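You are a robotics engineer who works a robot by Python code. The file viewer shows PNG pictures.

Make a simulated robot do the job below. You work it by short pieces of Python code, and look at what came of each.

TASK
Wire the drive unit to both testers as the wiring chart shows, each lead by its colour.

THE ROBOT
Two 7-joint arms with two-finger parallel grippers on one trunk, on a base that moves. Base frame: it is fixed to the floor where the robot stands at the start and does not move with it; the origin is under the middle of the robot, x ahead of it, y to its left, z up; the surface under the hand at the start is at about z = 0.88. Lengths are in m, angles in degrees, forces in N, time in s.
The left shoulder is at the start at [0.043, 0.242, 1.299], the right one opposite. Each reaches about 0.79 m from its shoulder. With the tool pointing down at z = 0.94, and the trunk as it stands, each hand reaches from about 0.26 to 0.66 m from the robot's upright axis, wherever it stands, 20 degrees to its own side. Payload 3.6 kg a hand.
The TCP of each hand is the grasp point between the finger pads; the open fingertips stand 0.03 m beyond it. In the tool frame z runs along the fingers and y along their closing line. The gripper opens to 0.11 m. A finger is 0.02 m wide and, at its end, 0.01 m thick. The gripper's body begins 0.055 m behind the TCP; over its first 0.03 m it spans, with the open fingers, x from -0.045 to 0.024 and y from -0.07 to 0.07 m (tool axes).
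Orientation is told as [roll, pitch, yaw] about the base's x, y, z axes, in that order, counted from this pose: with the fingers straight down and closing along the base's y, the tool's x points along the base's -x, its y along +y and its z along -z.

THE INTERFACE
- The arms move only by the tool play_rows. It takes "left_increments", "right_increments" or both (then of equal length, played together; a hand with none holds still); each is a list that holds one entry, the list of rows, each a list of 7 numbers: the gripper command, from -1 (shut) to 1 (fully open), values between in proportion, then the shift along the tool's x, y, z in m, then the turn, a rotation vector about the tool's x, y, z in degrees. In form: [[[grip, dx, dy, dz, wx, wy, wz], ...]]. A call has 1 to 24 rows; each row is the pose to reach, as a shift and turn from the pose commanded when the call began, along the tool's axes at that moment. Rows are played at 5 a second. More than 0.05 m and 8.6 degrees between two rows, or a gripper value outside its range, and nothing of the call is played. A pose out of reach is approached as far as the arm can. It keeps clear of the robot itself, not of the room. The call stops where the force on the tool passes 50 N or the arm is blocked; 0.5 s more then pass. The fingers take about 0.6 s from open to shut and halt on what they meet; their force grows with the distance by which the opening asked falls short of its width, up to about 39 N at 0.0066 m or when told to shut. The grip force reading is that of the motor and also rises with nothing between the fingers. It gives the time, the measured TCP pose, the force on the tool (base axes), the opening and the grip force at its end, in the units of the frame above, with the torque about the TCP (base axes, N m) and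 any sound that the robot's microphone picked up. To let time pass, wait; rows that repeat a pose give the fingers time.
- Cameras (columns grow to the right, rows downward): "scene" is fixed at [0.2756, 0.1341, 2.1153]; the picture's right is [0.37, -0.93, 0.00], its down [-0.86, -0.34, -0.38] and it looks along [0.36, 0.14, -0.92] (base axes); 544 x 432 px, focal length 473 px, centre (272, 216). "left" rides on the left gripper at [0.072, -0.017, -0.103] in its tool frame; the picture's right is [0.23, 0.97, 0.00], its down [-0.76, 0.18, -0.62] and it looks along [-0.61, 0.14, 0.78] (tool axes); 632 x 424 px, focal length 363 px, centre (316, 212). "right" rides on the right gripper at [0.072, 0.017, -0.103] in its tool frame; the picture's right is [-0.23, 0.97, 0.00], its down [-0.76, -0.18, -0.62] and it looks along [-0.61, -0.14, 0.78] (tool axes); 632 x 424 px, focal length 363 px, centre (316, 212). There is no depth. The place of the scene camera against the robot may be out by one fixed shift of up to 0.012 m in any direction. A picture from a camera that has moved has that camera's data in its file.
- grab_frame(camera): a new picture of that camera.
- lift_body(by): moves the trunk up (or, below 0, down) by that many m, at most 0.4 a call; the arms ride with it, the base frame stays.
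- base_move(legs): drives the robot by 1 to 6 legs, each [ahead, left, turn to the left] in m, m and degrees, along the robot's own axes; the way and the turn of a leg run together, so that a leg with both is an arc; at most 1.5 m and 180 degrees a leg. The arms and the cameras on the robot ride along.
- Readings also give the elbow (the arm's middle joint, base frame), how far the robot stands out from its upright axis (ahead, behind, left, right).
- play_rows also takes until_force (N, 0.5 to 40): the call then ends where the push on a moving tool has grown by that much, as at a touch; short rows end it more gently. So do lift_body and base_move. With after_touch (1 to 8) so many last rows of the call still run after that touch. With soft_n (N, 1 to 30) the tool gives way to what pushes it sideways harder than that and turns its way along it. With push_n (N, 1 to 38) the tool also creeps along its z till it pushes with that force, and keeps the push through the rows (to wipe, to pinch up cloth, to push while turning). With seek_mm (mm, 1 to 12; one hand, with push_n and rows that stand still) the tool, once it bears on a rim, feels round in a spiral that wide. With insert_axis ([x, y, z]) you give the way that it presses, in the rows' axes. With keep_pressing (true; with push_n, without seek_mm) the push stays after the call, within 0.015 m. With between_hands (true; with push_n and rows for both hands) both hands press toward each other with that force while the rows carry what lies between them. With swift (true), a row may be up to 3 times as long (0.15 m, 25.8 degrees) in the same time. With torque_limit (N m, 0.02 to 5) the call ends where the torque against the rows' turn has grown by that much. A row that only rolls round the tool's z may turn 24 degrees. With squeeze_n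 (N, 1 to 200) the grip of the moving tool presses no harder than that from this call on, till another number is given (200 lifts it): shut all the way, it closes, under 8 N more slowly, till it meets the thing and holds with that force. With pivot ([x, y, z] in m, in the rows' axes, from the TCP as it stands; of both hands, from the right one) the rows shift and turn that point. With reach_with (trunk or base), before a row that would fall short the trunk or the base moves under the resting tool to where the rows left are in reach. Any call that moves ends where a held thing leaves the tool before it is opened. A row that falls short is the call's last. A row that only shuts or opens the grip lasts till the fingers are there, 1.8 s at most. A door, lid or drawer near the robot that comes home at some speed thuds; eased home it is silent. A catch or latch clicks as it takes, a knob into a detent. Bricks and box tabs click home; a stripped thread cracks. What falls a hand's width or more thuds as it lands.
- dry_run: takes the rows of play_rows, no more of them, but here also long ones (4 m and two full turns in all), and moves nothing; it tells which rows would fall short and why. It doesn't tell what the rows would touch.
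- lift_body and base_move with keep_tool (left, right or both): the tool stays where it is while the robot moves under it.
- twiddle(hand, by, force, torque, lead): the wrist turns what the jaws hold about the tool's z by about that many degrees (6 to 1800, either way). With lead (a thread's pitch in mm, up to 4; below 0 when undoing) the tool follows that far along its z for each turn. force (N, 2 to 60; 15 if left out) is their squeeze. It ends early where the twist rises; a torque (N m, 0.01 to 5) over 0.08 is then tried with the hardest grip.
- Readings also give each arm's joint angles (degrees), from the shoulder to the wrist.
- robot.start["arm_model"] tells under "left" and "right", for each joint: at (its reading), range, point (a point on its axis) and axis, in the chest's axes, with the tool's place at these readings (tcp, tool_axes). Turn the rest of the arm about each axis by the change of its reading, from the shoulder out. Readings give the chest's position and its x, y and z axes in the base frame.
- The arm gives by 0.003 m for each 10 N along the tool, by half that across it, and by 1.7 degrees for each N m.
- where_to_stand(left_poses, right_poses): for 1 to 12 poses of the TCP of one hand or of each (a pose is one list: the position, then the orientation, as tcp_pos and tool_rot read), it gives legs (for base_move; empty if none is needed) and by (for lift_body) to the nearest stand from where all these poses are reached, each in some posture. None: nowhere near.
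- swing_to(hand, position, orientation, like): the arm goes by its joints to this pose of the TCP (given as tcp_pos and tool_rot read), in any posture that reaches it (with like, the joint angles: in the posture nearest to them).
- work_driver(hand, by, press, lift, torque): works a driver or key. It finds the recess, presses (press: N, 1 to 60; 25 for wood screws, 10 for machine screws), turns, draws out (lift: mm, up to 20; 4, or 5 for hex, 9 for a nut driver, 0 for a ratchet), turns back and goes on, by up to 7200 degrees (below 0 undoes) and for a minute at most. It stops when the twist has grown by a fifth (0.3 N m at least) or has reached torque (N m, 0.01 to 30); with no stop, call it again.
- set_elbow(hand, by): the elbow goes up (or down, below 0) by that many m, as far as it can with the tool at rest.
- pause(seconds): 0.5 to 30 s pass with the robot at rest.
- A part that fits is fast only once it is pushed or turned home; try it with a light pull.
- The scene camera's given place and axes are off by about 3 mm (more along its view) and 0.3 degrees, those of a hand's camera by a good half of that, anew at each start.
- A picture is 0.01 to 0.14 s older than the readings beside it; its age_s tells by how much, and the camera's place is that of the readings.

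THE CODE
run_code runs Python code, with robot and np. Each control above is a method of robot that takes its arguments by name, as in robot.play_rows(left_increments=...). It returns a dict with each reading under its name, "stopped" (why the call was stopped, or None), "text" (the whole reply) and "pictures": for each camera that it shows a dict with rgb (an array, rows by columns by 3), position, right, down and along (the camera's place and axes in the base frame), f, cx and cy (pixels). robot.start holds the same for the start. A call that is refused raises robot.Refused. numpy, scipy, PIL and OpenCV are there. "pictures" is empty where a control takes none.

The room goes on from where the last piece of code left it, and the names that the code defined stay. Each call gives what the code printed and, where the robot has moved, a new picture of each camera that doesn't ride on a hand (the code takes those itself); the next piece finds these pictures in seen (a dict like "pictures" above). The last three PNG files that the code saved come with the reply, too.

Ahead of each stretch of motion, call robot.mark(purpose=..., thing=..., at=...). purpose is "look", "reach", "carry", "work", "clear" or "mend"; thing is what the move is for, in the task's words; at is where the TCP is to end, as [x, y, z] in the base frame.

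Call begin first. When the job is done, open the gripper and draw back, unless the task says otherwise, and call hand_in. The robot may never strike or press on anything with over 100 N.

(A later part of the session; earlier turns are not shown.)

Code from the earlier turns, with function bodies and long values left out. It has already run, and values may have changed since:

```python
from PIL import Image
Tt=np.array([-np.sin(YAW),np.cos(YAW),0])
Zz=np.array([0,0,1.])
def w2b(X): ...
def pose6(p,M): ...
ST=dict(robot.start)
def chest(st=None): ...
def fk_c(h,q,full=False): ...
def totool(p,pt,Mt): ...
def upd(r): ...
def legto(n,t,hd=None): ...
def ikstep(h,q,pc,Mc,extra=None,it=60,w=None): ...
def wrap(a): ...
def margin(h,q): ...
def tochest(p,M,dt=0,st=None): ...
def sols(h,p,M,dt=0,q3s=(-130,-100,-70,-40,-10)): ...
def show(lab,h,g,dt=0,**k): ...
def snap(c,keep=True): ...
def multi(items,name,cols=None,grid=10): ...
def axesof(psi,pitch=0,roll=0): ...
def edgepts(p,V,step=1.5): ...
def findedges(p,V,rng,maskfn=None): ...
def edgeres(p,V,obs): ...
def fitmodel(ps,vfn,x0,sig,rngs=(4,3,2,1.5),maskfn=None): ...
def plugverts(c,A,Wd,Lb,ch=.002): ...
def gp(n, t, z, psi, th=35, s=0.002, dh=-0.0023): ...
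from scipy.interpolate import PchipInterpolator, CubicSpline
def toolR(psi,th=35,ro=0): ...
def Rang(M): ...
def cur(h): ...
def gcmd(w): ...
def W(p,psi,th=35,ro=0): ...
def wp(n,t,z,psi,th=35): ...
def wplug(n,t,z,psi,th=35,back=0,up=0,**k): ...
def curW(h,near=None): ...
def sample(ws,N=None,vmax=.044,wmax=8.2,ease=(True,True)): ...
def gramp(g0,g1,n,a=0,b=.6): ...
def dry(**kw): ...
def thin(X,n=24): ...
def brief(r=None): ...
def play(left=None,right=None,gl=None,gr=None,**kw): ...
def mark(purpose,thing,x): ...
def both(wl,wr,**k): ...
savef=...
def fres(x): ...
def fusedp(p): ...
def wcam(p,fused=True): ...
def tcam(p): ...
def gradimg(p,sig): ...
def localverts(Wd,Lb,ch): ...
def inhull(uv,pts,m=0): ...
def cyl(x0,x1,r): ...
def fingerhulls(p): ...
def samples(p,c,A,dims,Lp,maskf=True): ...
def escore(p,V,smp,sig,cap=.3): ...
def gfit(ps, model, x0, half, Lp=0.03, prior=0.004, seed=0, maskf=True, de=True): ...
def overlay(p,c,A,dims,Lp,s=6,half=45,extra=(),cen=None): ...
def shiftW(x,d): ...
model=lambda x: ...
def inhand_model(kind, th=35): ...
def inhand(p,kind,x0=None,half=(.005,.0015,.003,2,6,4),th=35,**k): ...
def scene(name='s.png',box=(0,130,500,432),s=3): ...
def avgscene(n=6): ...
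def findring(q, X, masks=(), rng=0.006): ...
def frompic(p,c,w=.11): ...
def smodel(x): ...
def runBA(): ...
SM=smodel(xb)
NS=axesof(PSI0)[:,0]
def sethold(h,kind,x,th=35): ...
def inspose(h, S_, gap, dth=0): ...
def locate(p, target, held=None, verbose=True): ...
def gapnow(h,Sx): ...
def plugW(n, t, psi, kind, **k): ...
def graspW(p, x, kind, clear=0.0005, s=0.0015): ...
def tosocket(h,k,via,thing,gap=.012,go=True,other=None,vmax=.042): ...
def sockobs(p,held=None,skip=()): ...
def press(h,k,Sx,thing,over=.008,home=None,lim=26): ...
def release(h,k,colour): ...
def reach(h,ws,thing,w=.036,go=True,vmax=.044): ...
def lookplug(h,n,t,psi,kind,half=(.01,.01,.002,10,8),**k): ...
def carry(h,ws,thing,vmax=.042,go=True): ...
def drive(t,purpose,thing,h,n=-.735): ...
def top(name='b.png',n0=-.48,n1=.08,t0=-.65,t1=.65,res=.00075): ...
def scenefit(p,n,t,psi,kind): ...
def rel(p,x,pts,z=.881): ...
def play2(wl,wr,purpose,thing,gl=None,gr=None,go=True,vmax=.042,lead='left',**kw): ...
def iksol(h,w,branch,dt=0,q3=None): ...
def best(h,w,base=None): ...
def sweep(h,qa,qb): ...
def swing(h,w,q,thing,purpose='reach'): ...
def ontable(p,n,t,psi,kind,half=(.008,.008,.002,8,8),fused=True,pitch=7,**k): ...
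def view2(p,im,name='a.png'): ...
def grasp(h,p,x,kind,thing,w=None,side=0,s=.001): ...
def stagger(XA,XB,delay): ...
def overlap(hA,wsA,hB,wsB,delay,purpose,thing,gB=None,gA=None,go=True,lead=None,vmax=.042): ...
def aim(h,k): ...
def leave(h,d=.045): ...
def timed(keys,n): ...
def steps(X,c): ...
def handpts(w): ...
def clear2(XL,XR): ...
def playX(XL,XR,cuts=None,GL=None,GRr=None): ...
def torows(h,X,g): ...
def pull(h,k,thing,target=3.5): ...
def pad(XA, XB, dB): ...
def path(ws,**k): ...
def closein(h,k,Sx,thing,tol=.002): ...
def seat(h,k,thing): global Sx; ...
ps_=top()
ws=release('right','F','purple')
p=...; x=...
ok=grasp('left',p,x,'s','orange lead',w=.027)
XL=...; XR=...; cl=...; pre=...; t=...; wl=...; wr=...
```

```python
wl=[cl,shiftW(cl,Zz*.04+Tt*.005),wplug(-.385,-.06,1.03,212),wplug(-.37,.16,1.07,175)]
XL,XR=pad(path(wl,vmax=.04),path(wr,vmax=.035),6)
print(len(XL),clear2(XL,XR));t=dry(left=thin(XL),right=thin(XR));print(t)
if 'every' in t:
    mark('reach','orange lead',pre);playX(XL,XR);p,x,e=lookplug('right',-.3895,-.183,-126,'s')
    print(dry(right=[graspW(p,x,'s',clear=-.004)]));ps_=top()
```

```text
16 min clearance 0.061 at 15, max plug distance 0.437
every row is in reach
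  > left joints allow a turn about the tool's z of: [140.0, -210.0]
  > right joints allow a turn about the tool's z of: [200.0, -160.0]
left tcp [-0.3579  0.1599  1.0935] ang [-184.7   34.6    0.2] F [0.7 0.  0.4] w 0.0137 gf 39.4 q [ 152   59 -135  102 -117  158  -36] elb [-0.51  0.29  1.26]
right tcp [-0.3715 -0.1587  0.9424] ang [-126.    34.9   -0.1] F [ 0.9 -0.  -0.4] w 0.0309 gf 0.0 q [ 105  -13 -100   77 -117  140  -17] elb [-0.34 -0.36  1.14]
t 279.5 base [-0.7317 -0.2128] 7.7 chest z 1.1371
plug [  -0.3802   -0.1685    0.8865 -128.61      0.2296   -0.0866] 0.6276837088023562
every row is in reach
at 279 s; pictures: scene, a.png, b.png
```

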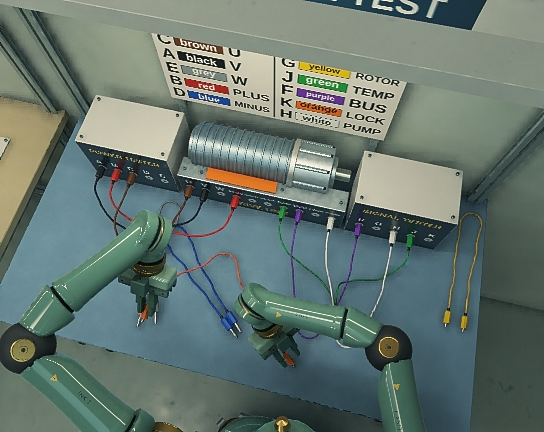

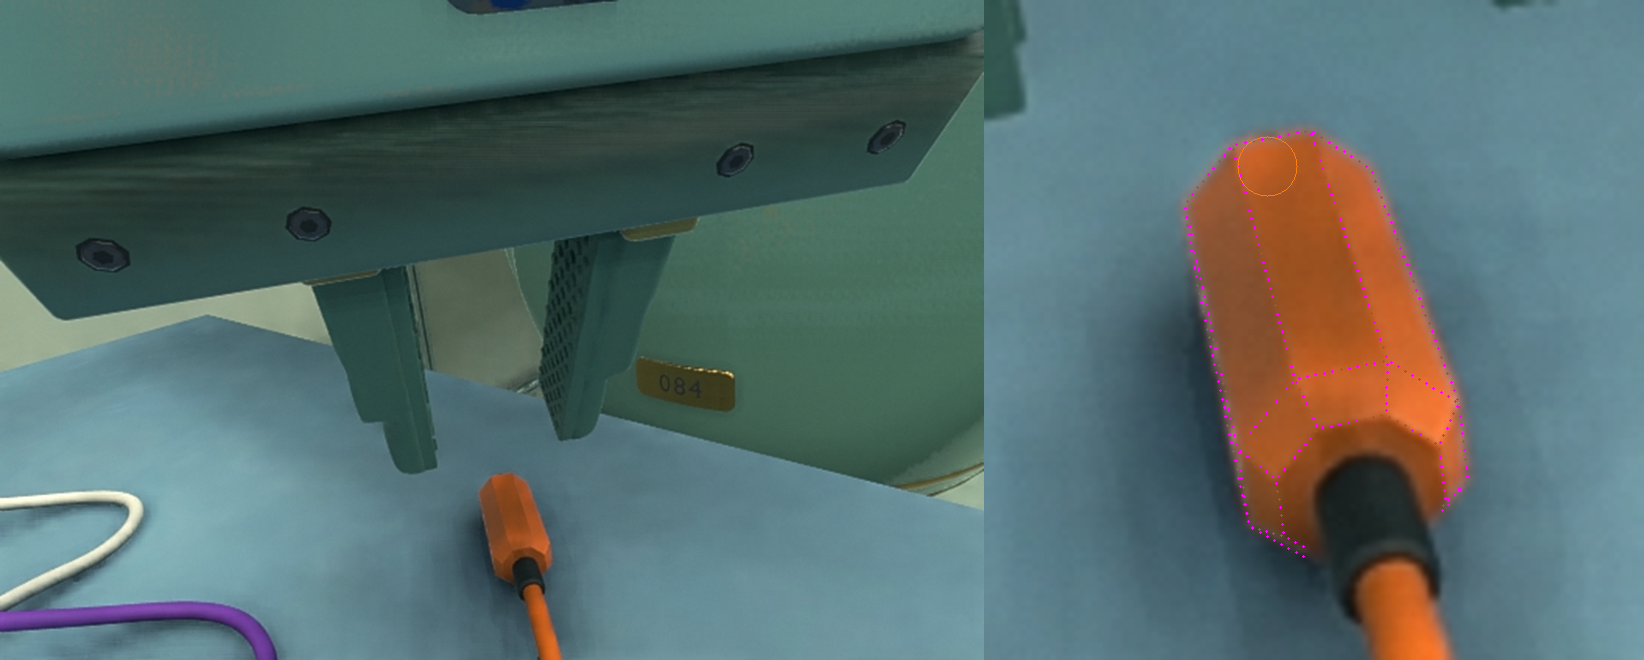

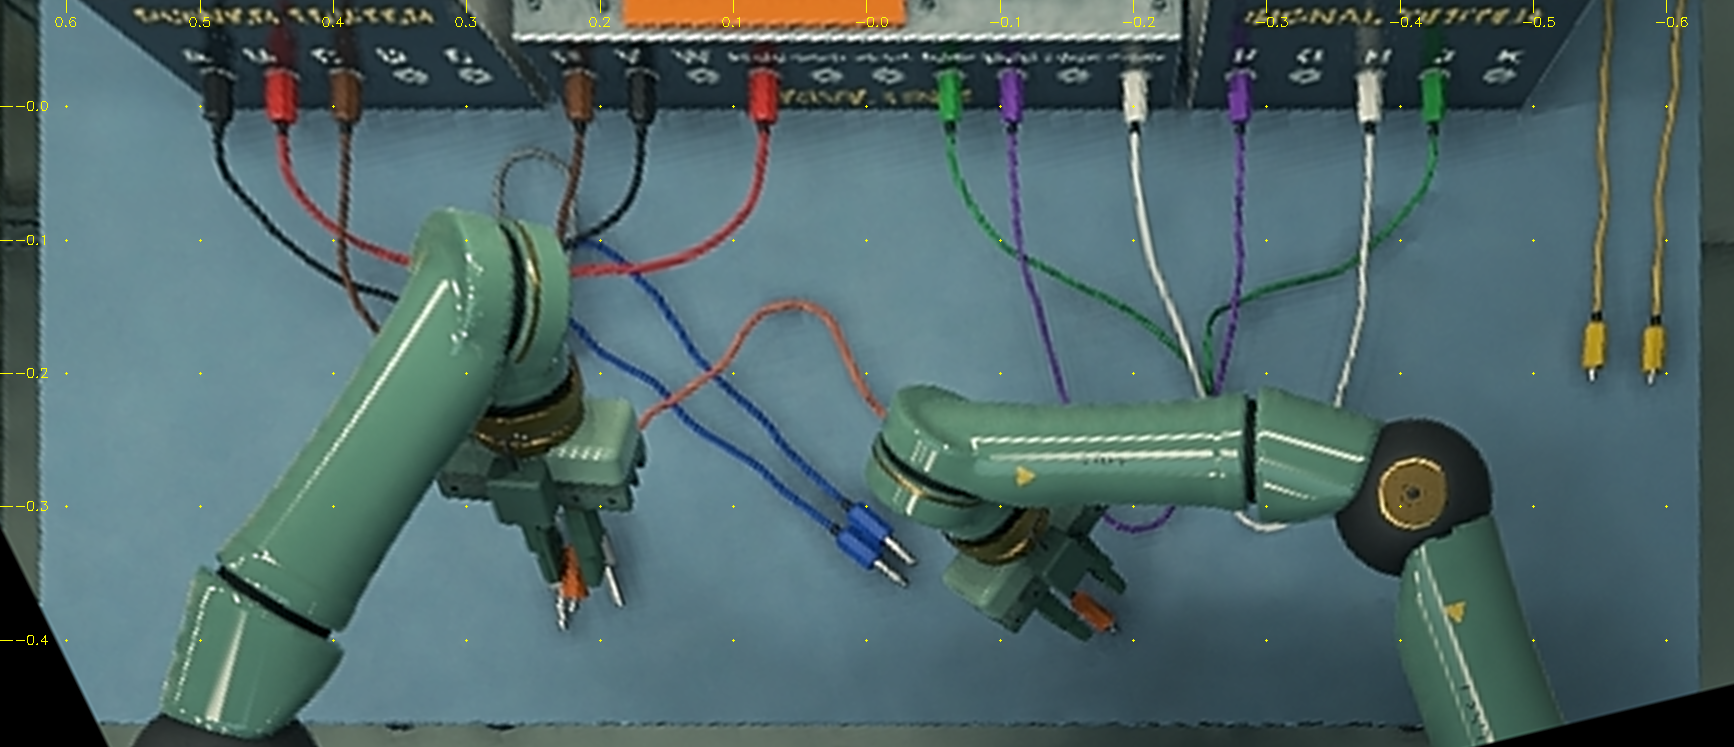

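```python
ok=grasp('right',p,x,'s','orange lead');print(ok)
cl=curW('left',175);cr=curW('right',-128)
tl=inspose('left',SM['LOCK'],.012);tr=inspose('right',SM['K'],.012)
wl=[cl,wplug(-.37,.125,1.11,125),wplug(-.29,.02,1.12,60),wplug(-.15,-.105,1.06,6),shiftW(tl,-NS*.03+Zz*.018),tl]
wr=[cr,shiftW(cr,Zz*.045-Tt*.008),wplug(-.37,-.31,1.09,-98),wplug(-.29,-.43,1.125,-48),wplug(-.15,-.46,1.06,-4),shiftW(tr,-NS*.03+Zz*.018),tr]
XL,XR=both(wl,wr,vmax=.042);print(len(XL),clear2(XL,XR));print(dry(left=thin(XL),right=thin(XR)))
```

```text
down: F [-0.9 -1.6  2. ] z 0.9111 above aim 0.0014 stopped in row 8 (ri
  > right joints allow a turn about the tool's z of: [200.0, -160.0]
left tcp [-0.3578  0.1599  1.0934] ang [-184.7   34.6    0.2] F [-0.  -0.1  0.2] w 0.0137 gf 38.6 q [ 152   59 -135  102 -117  158  -36] elb [-0.51  0.29  1.26]
right tcp [-0.3719 -0.1568  0.9094] ang [-128.3   35.     0. ] F [-0.2  0.6 -0.3] w 0.0138 gf 39.2 q [ 100  -14 -102   75 -118  136  -14] elb [-0.34 -0.35  1.12]
t 282.4 base [-0.7317 -0.2128] 7.7 chest z 1.1371
in hand [-0.0038  0.0001  0.0015 -0.3509 -0.3508  0.9118] 0.569413884454583
True
27 min clearance 0.028 at 7, max plug distance 0.463
every row is in reach
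at 282 s; pictures: scene, a.png
```

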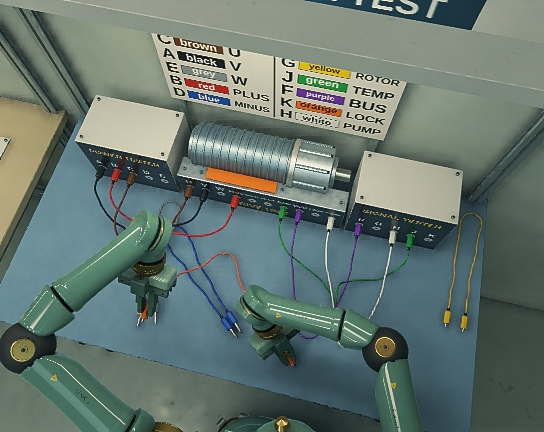

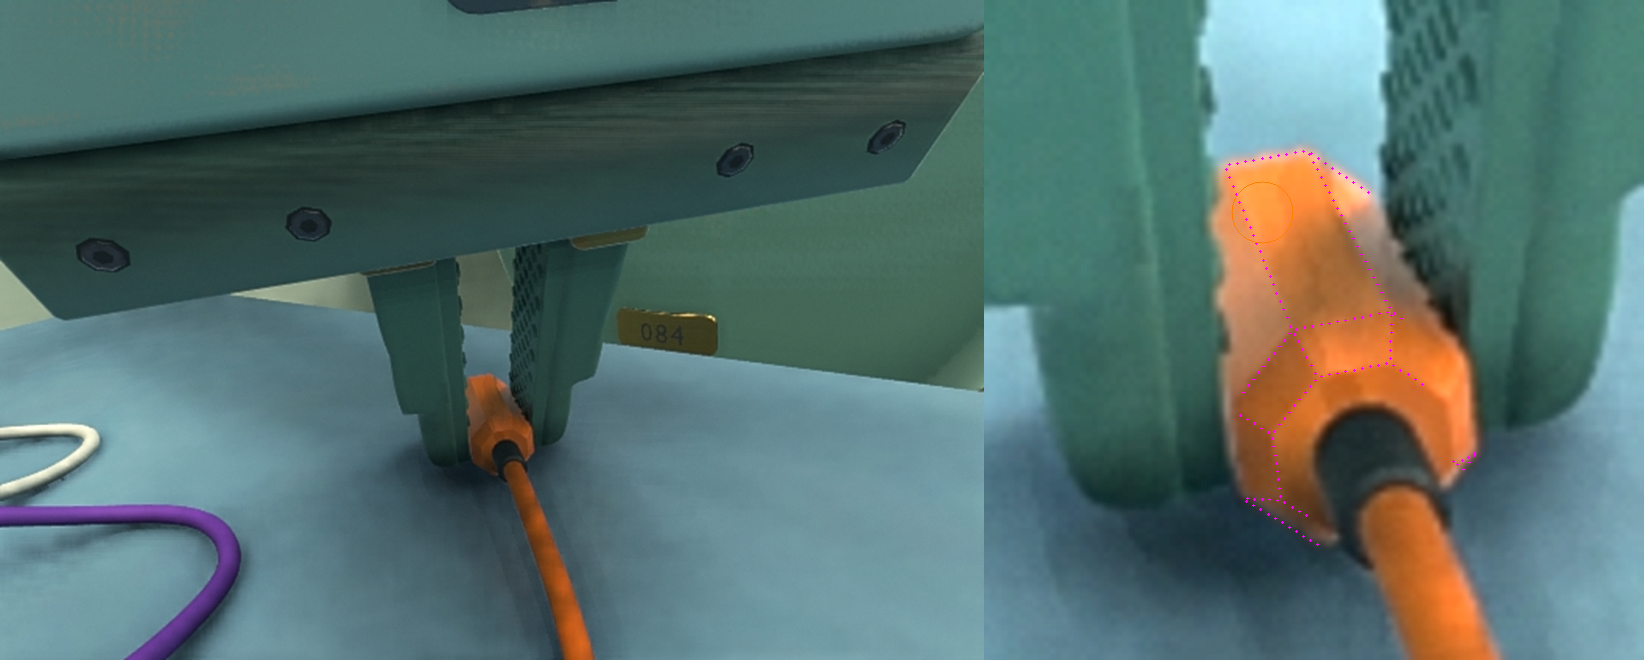

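```python
n=28
XL=timed([(0,cl),(8,wplug(-.37,.14,1.12,121)),(15,wplug(-.29,.03,1.125,65)),(23,wplug(-.14,-.115,1.04,5)),(26,shiftW(tl,-NS*.022+Zz*.013)),(n,tl)],n)
XR=timed([(0,cr),(2,shiftW(cr,Zz*.04-Tt*.02)),(8,wplug(-.37,-.35,1.10,-100)),(15,wplug(-.29,-.45,1.125,-52)),(23,wplug(-.14,-.46,1.04,-3)),(26,shiftW(tr,-NS*.022+Zz*.013)),(n,tr)],n)
print(steps(XL,cl),steps(XR,cr),clear2(XL,XR));t=dry(left=thin(XL),right=thin(XR));print(t)
if 'every' in t and max(steps(XL,cl)[1],steps(XR,cr)[1])<8.55 and max(steps(XL,cl)[0],steps(XR,cr)[0])<.049:
    mark('carry','orange lead to LOCK and K',tl);playX(XL,XR,[0,15,n]);Sx=aim('left','LOCK')
```

```text
(np.float64(0.048), np.float64(9.13)) (np.float64(0.0476), np.float64(7.67)) min clearance 0.074 at 0, max plug distance 0.515
every row is in reach
at 282 s; pictures: scene
```

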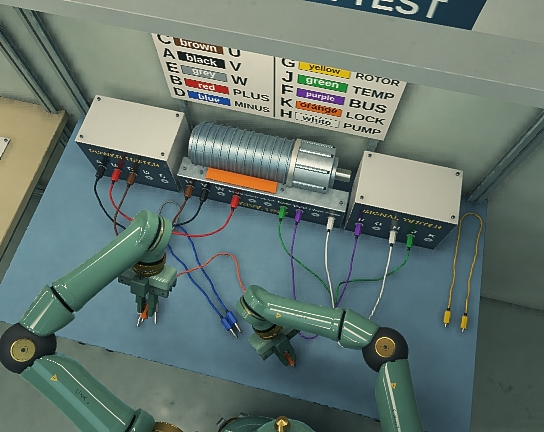

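```python
n=30
XL=timed([(0,cl),(8,wplug(-.37,.14,1.12,122)),(15,wplug(-.29,.03,1.125,69)),(25,wplug(-.14,-.115,1.04,5)),(28,shiftW(tl,-NS*.022+Zz*.013)),(n,tl)],n)
XR=timed([(0,cr),(2,shiftW(cr,Zz*.04-Tt*.02)),(8,wplug(-.37,-.35,1.10,-100)),(15,wplug(-.29,-.45,1.125,-54)),(25,wplug(-.14,-.46,1.04,-3)),(28,shiftW(tr,-NS*.022+Zz*.013)),(n,tr)],n)
def okX(X,c): s=steps(X,c);return s[0]<.0492 and s[1]<8.55
print(steps(XL,cl),steps(XR,cr),clear2(XL,XR));t=dry(left=thin(XL),right=thin(XR));print(t)
if 'every' in t and okX(XL,cl) and okX(XR,cr):
    mark('carry','orange lead to LOCK and K',tl);playX(XL,XR,[0,15,n]);Sx=aim('left','LOCK')
```

```text
(np.float64(0.0487), np.float64(8.87)) (np.float64(0.0476), np.float64(7.03)) min clearance 0.074 at 0, max plug distance 0.513
every row is in reach
at 282 s; pictures: scene
```

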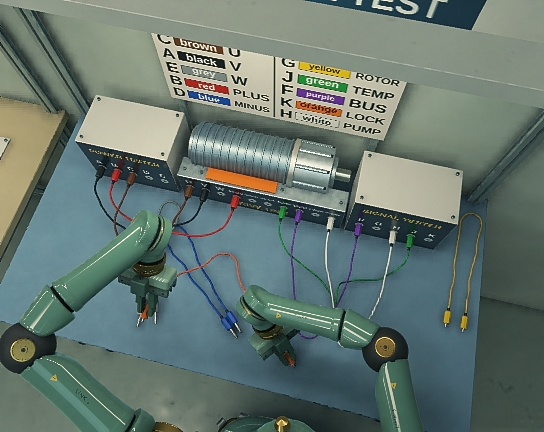

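```python
def sync(kl,kr,vmax=.042,wmax=8.2):
    T=max(kl[-1][0],kr[-1][0]);u=np.linspace(0,T,900)
    def ev(keys,u):
        k=np.array([a for a,b in keys],float);return PchipInterpolator(k,np.array([b for a,b in keys]))(np.clip(u,k[0],k[-1]))
    d=0
    for keys in (kl,kr):
        X=ev(keys,u);d=np.maximum(d,np.maximum(np.linalg.norm(np.diff(X[:,:3],axis=0),axis=1)/vmax,np.linalg.norm(np.diff(X[:,3:],axis=0),axis=1)/wmax))
    d=np.maximum(d,.85*T/899);c=np.r_[0,np.cumsum(d)]
    def prof(n):
        v=np.ones(n);v[0]=.45;v[1]=.85;v[-1]=.35;v[-2]=.75;return v
    n=4
    while c[-1]/prof(n).sum()>1: n+=1
    s=np.interp(np.cumsum(prof(n))/prof(n).sum()*c[-1],c,u)
    return ev(kl,s),ev(kr,s)
def go2(XL,XR,purpose,thing,at,GL=None,GRr=None,cuts=None,go=True):
    print(len(XL),clear2(XL,XR));t=dry(left=thin(XL),right=thin(XR));print(t)
    if 'every' not in t or not go: return False
    mark(purpose,thing,at);return playX(XL,XR,cuts,GL,GRr)
XL,XR=sync([(0,cl),(7,wplug(-.37,.14,1.12,122)),(14,wplug(-.29,.03,1.125,66)),(22,wplug(-.14,-.115,1.04,5)),(25,shiftW(tl,-NS*.022+Zz*.013)),(26.5,tl)],
 [(0,cr),(1.5,shiftW(cr,Zz*.04-Tt*.02)),(7,wplug(-.37,-.35,1.10,-100)),(14,wplug(-.29,-.45,1.125,-54)),(22,wplug(-.14,-.46,1.04,-3)),(25,shiftW(tr,-NS*.022+Zz*.013)),(26.5,tr)])
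print(steps(XL,cl),steps(XR,cr))
if go2(XL,XR,'carry','orange lead to LOCK and K',tl): Sx=aim('left','LOCK')
```

```text
(np.float64(0.042), np.float64(8.19)) (np.float64(0.042), np.float64(7.04))
28 min clearance 0.073 at 0, max plug distance 0.515
every row is in reach
  > left joints allow a turn about the tool's z of: [50.0, -320.0]
  > right joints allow a turn about the tool's z of: [340.0, -40.0]
left tcp [-0.0596 -0.1545  0.9619] ang [-0.1 34.9  0.2] F [-0.6 -0.4  0. ] w 0.0137 gf 38.5 q [ 115   12 -114   77 -126   70 -125] elb [-0.34  0.07  1.19]
right tcp [-0.0557 -0.4587  0.9625] ang [-0.5 35.3  0.2] F [-0.1 -0.5  0.4] w 0.0138 gf 38.7 q [ 116   39 -115   87 -124   61 -138] elb [-0.39 -0.63  1.19]
t 289.1 base [-0.7317 -0.2128] 7.7 chest z 1.1368
in hand [-0.0026 -0.0001  0.0015  1.0862 -0.5019  0.5889] 0.5526052295056266
rings ['MINUS', 'ROTOR', 'TEMP', 'PUMP', 'F'] shift [-0.0008  0.0007  0.0024] rms 0.6
tip offset [ 0.0147  0.0002 -0.004 ]
at 289 s; pictures: scene, l.png
```

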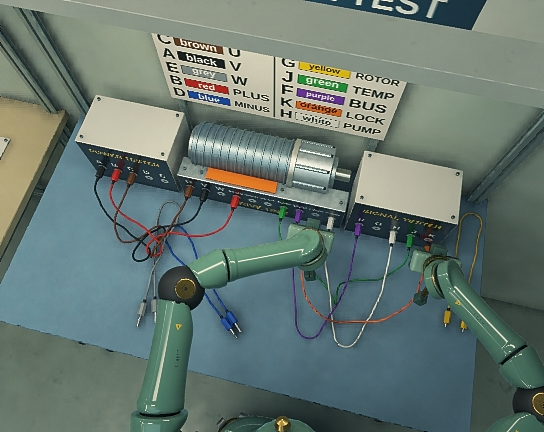

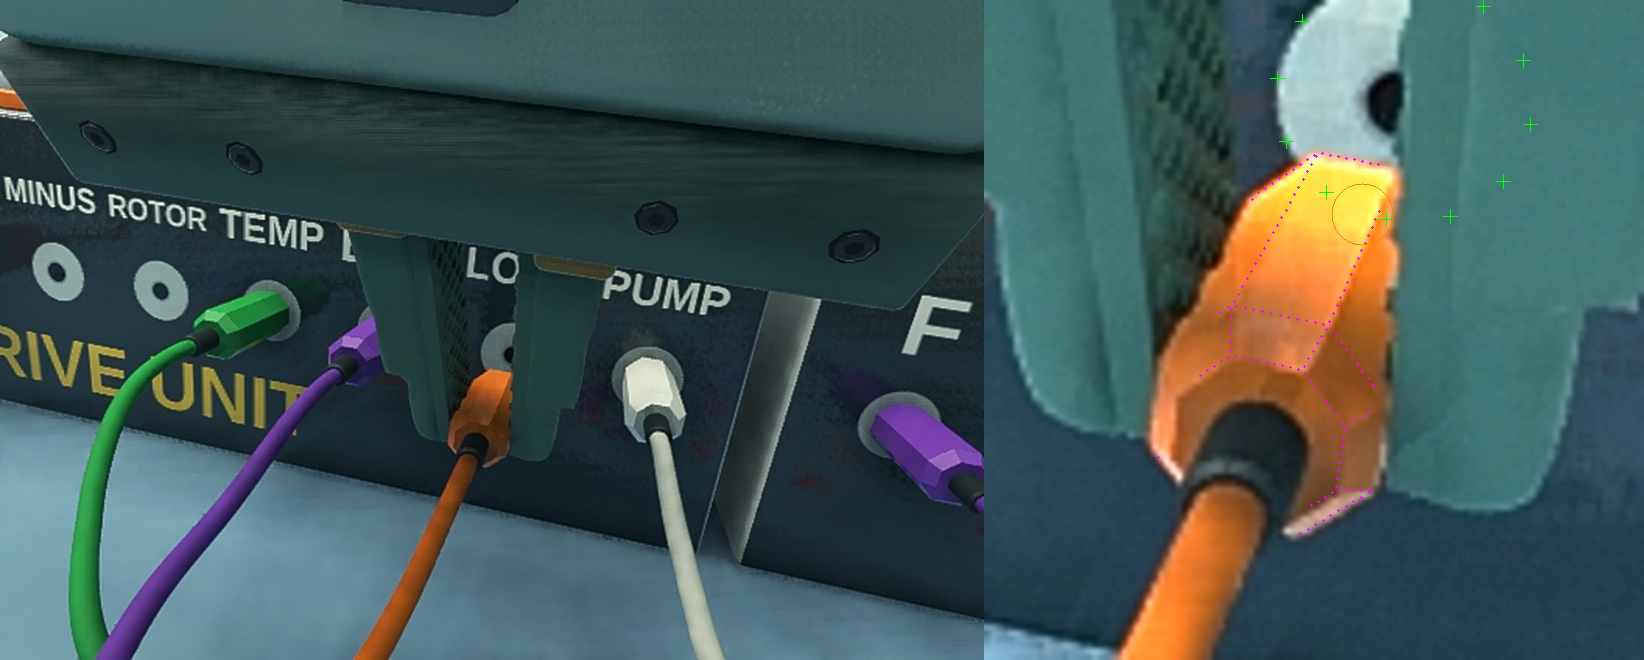

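```python
okL=seat('left','LOCK','orange lead');print(okL)
Sx=aim('right','K')
```

```text
in hand [-0.0028 -0.0003  0.0017  0.3924  0.2681  0.1456] 0.5443907981795976
rings ['MINUS', 'ROTOR', 'PUMP', 'F'] shift [0.     0.0009 0.0014] rms 0.44
tip offset [ 0.0062 -0.0013  0.0012]
press: None ['heard: snap'] F [-19.    0.2   0.3] T [-0.05, 0.29, -0.05] tip [-0.0074 -0.0009  0.0001]
pull: F [ 3.7 -4.   1. ] [] tip [-0.0069 -0.0013  0.0014] ['MINUS', 'ROTOR']
True
in hand [-0.0047  0.0003  0.002   0.1413 -0.1894  1.3917] 0.5790943897373939
rings ['G', 'J'] shift [-0.0004  0.0011  0.0009] rms 0.41
tip offset [ 0.0114 -0.0014 -0.0014]
at 294 s; pictures: scene, l.png, a.png, r.png
```

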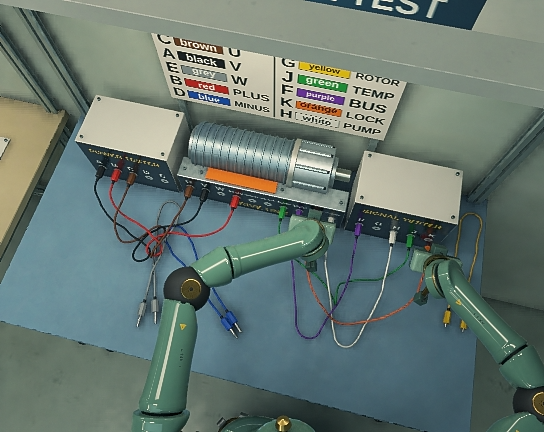

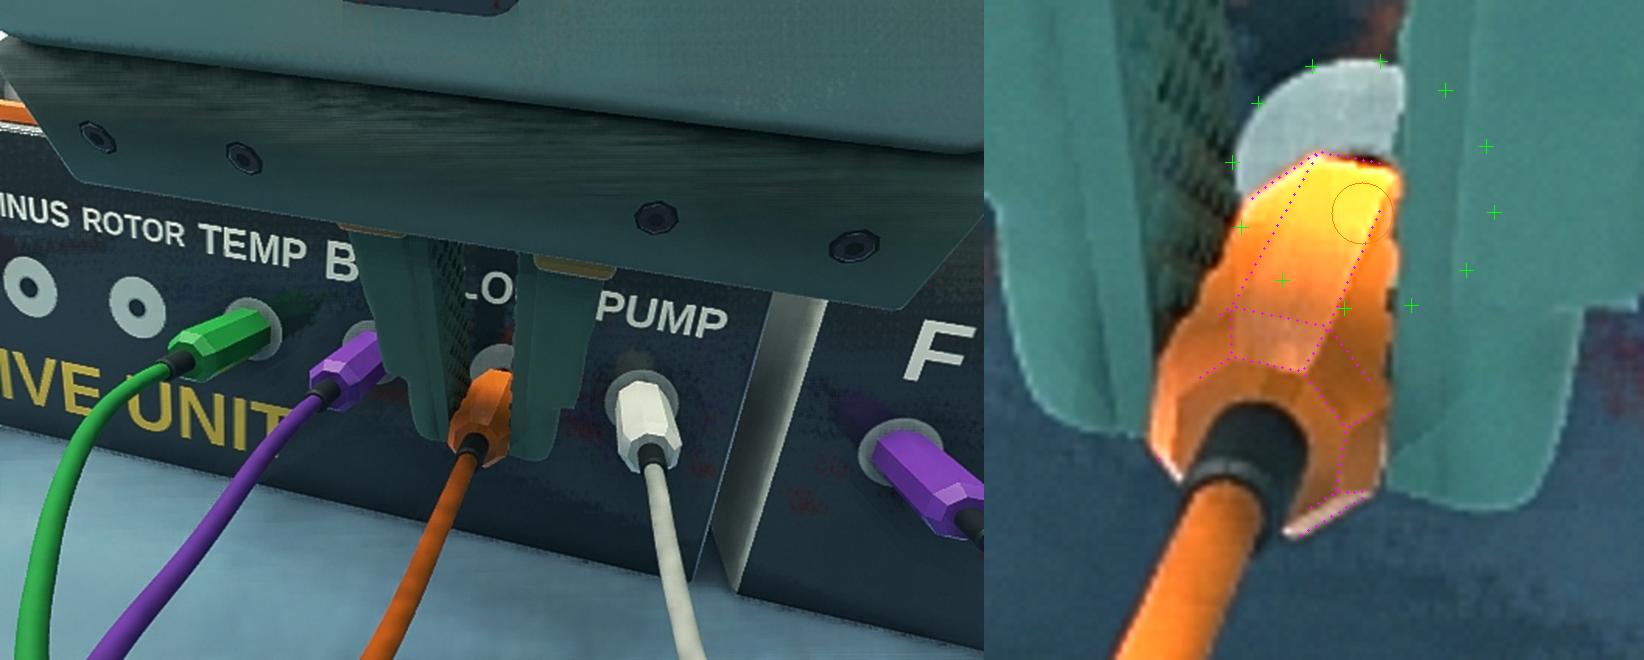

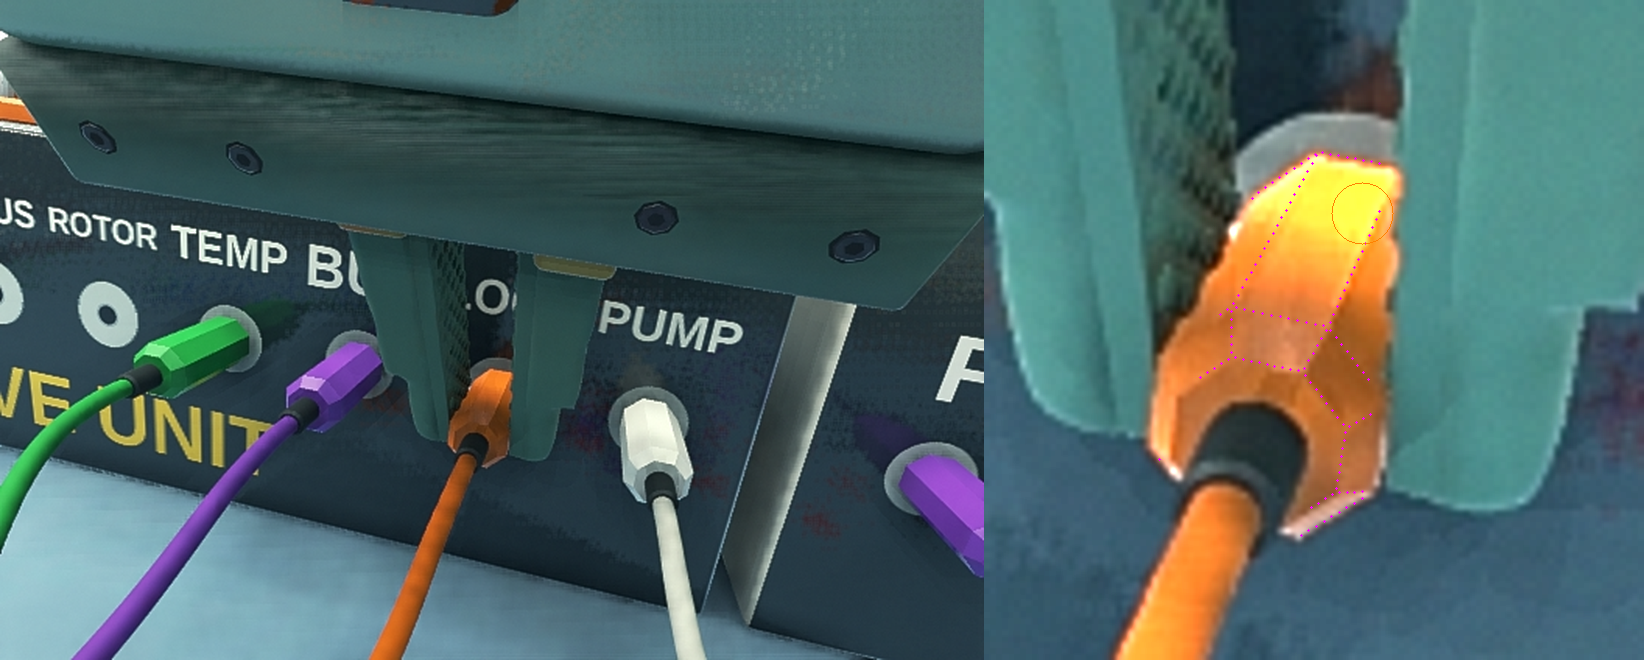

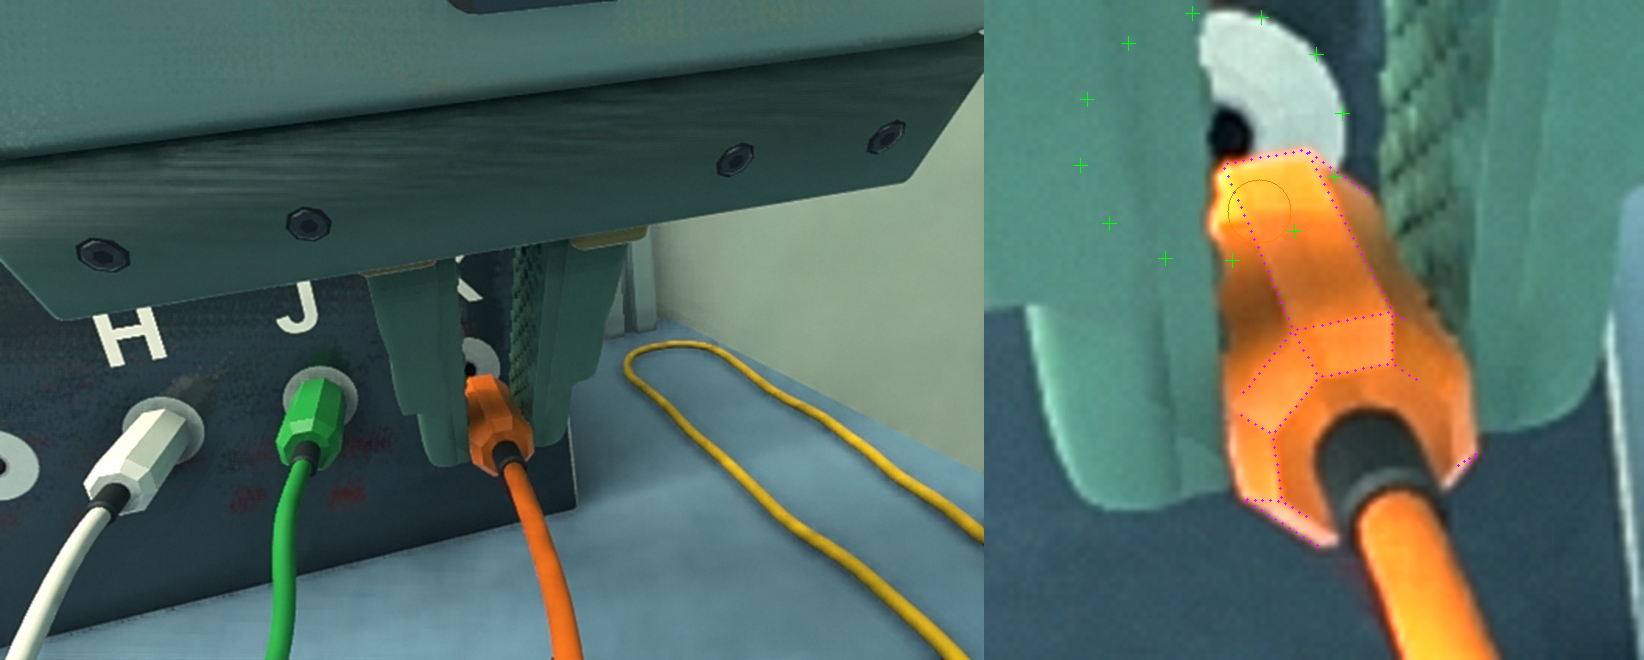

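```python
wsl=release('left','LOCK','orange')
Sx=aim('right','K')
okR=seat('right','K','orange lead');print(okR)
ps_=top()
print(w2b(ps_['position']))
cp,cR=chest();bt=w2b([*ST['robot x, y, heading'][:2],0])[1]
for base in (-.26,-.3):
  for nm,a in (('y1',(-.183,-.544,177)),('y2',(-.186,-.588,177))):
    for up in (0,.035):
        w=plugW(*a,'s',up=up)
        for q3 in (-95,-110,-125):
            q=iksol('right',w,'+',base-bt,q3=(q3,))
            if q is None: print(base,nm,up,q3,None);continue
            p_,M_,pts,ax=fk_c('right',q,True);P=np.array([w2b(cp+cR@a_+Tt*(base-bt)) for a_ in pts])
            print(base,nm,up,np.round(q).astype(int),'p6',np.round(P[5],3),'p7',np.round(P[6],3),'elb',np.round(P[3],2))
```

```text
in hand [-0.0051  0.0003  0.0022  0.1726 -0.245   1.627 ] 0.5710865762023324
rings ['G'] shift [-0.0004  0.0012  0.0009] rms 0.26
tip offset [ 0.0123 -0.0005 -0.0008]
press: None ['heard: snap'] F [-17.3   2.1   3.3] T [0.01, 0.31, 0.02] tip [-0.0074  0.0006  0.0006]
pull: F [3.1 2.6 2.4] [] tip [-0.0073  0.0006  0.0008] []
True
[-0.5121 -0.1553  2.1175]
-0.26 y1 0 [  96   22  -95   36 -143  156  -48] p6 [-0.058 -0.551  1.067] p7 [-0.089 -0.549  1.022] elb [-0.34 -0.59  1.1 ]
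-0.26 y1 0 [ 101   21 -110   36 -122  145  -41] p6 [-0.058 -0.551  1.067] p7 [-0.089 -0.549  1.022] elb [-0.34 -0.59  1.12]
-0.26 y1 0 [ 105   19 -125   36 -103  137  -37] p6 [-0.058 -0.551  1.067] p7 [-0.089 -0.549  1.022] elb [-0.34 -0.58  1.13]
-0.26 y1 0.035 [ 100   23  -95   39 -151  167  -56] p6 [-0.058 -0.551  1.102] p7 [-0.089 -0.549  1.057] elb [-0.34 -0.6   1.12]
-0.26 y1 0.035 [ 105   22 -110   39 -126  152  -44] p6 [-0.058 -0.551  1.102] p7 [-0.089 -0.549  1.057] elb [-0.34 -0.59  1.14]
-0.26 y1 0.035 [ 109   20 -125   39 -106  142  -40] p6 [-0.058 -0.551  1.102] p7 [-0.089 -0.549  1.057] elb [-0.34 -0.59  1.16]
-0.26 y2 0 [  96   25  -95   34 -148  158  -56] p6 [-0.061 -0.595  1.067] p7 [-0.092 -0.593  1.022] elb [-0.35 -0.61  1.1 ]
-0.26 y2 0 [ 101   25 -110   34 -126  147  -48] p6 [-0.061 -0.595  1.067] p7 [-0.092 -0.593  1.022] elb [-0.35 -0.61  1.12]
-0.26 y2 0 [ 104   23 -125   34 -108  140  -44] p6 [-0.061 -0.595  1.067] p7 [-0.092 -0.593  1.022] elb [-0.34 -0.6   1.13]
-0.26 y2 0.035 [ 100   27  -95   37 -161  173  -68] p6 [-0.061 -0.595  1.102] p7 [-0.092 -0.593  1.057] elb [-0.35 -0.62  1.12]
-0.26 y2 0.035 [ 104   26 -110   37 -132  155  -53] p6 [-0.061 -0.595  1.102] p7 [-0.092 -0.593  1.057] elb [-0.35 -0.61  1.14]
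-0.26 y2 0.035 [ 108   24 -125   37 -111  145  -47] p6 [-0.061 -0.595  1.102] p7 [-0.092 -0.593  1.057] elb [-0.35 -0.61  1.15]
-0.3 y1 0 [  97   19  -95   38 -138  153  -40] p6 [-0.058 -0.551  1.067] p7 [-0.089 -0.549  1.022] elb [-0.34 -0.62  1.1 ]
-0.3 y1 0 [ 101   18 -110   38 -117  143  -34] p6 [-0.058 -0.551  1.067] p7 [-0.089 -0.549  1.022] elb [-0.34 -0.61  1.12]
-0.3 y1 0 [ 105   16 -125   38  -99  135  -31] p6 [-0.058 -0.551  1.067] p7 [-0.089 -0.549  1.022] elb [-0.33 -0.6   1.14]
-0.3 y1 0.035 [ 100   20  -95   40 -144  162  -46] p6 [-0.058 -0.551  1.102] p7 [-0.089 -0.549  1.057] elb [-0.34 -0.62  1.12]
-0.3 y1 0.035 [ 105   19 -110   40 -120  148  -37] p6 [-0.058 -0.551  1.102] p7 [-0.089 -0.549  1.057] elb [-0.34 -0.62  1.14]
-0.3 y1 0.035 [ 109   17 -125   40 -101  140  -33] p6 [-0.058 -0.551  1.102] p7 [-0.089 -0.549  1.057] elb [-0.34 -0.61  1.16]
-0.3 y2 0 [  96   24  -95   39 -142  155  -47] p6 [-0.061 -0.595  1.067] p7 [-0.092 -0.593  1.022] elb [-0.34 -0.64  1.1 ]
-0.3 y2 0 [ 101   23 -110   39 -121  144  -39] p6 [-0.061 -0.595  1.067] p7 [-0.092 -0.593  1.022] elb [-0.34 -0.64  1.12]
-0.3 y2 0 [ 105   21 -125   39 -103  136  -36] p6 [-0.061 -0.595  1.067] p7 [-0.092 -0.593  1.022] elb [-0.34 -0.63  1.14]
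-0.3 y2 0.035 [ 100   25  -95   41 -150  166  -54] p6 [-0.061 -0.595  1.102] p7 [-0.092 -0.593  1.057] elb [-0.35 -0.65  1.12]
-0.3 y2 0.035 [ 105   24 -110   41 -125  151  -43] p6 [-0.061 -0.595  1.102] p7 [-0.092 -0.593  1.057] elb [-0.34 -0.64  1.14]
-0.3 y2 0.035 [ 109   21 -125   41 -105  141  -38] p6 [-0.061 -0.595  1.102] p7 [-0.092 -0.593  1.057] elb [-0.34 -0.63  1.16]
at 298 s; pictures: scene, r.png, a.png, b.png
```

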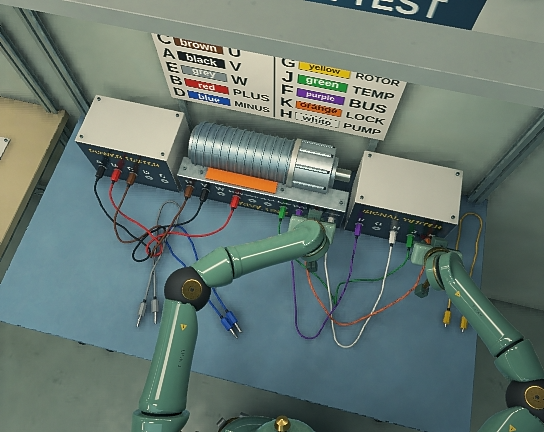

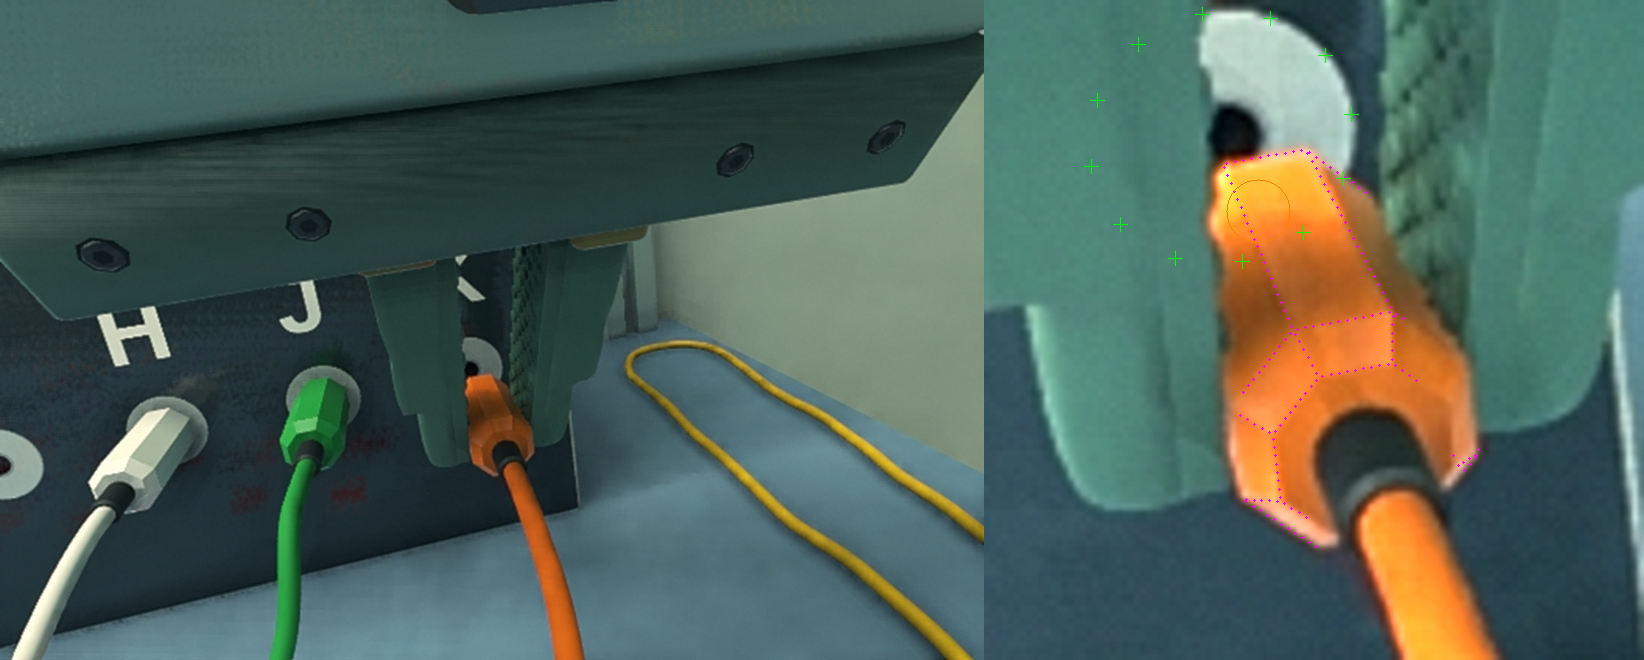

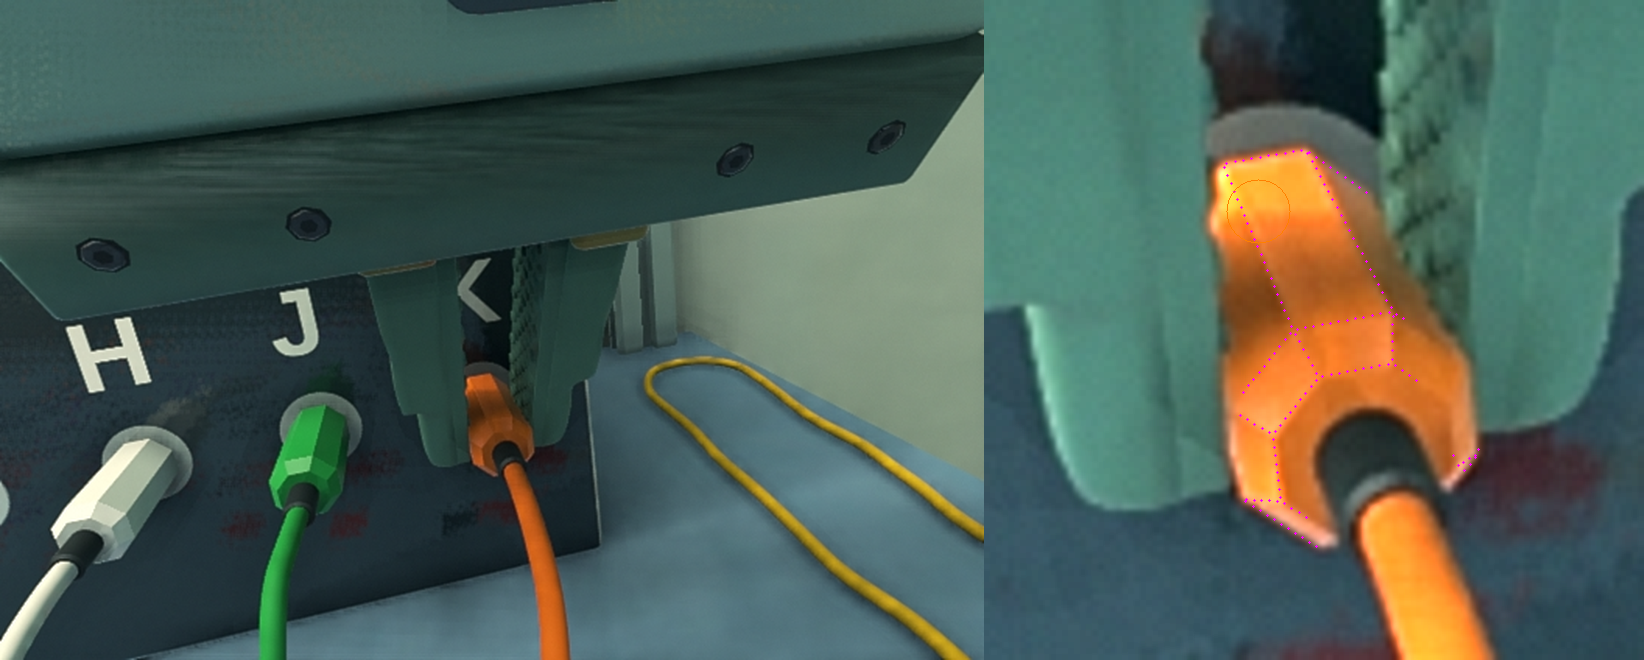

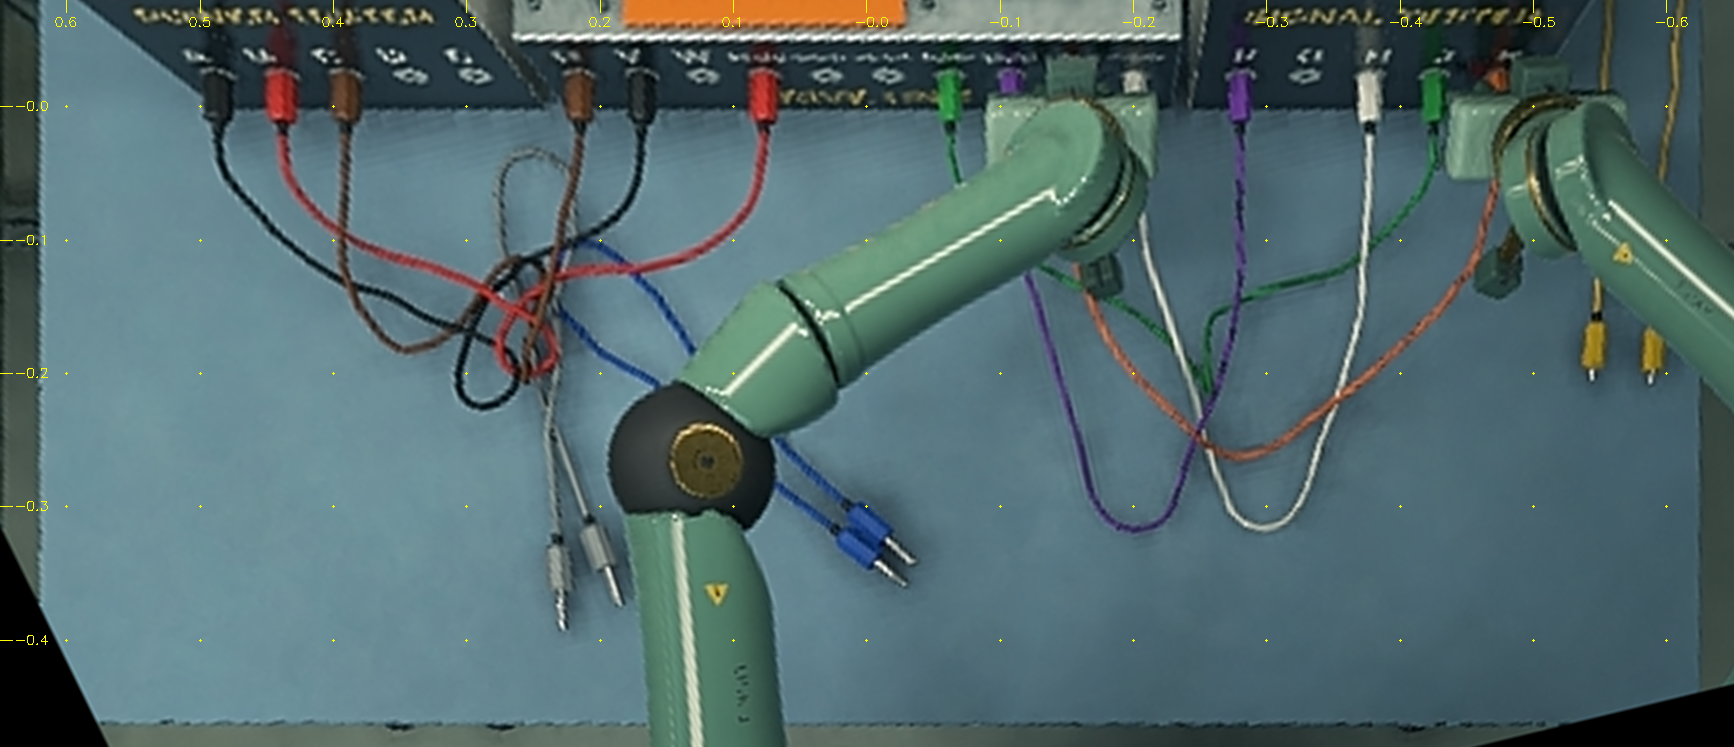

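```python
im=Image.fromarray(np.clip(ps_['rgb'],0,255).astype(np.uint8)).resize((1632,1296),Image.LANCZOS);im.save('s.png')
savef(snap('right'),'r.png',2)
xy1=scenefit(ps_,-.183,-.544,177,'s')
```

```text
scene fit [ -0.1792  -0.5433   0.8865 175.1767   0.1929   0.0005] 0.7708464468671898
at 298 s; pictures: s.png, r.png
```

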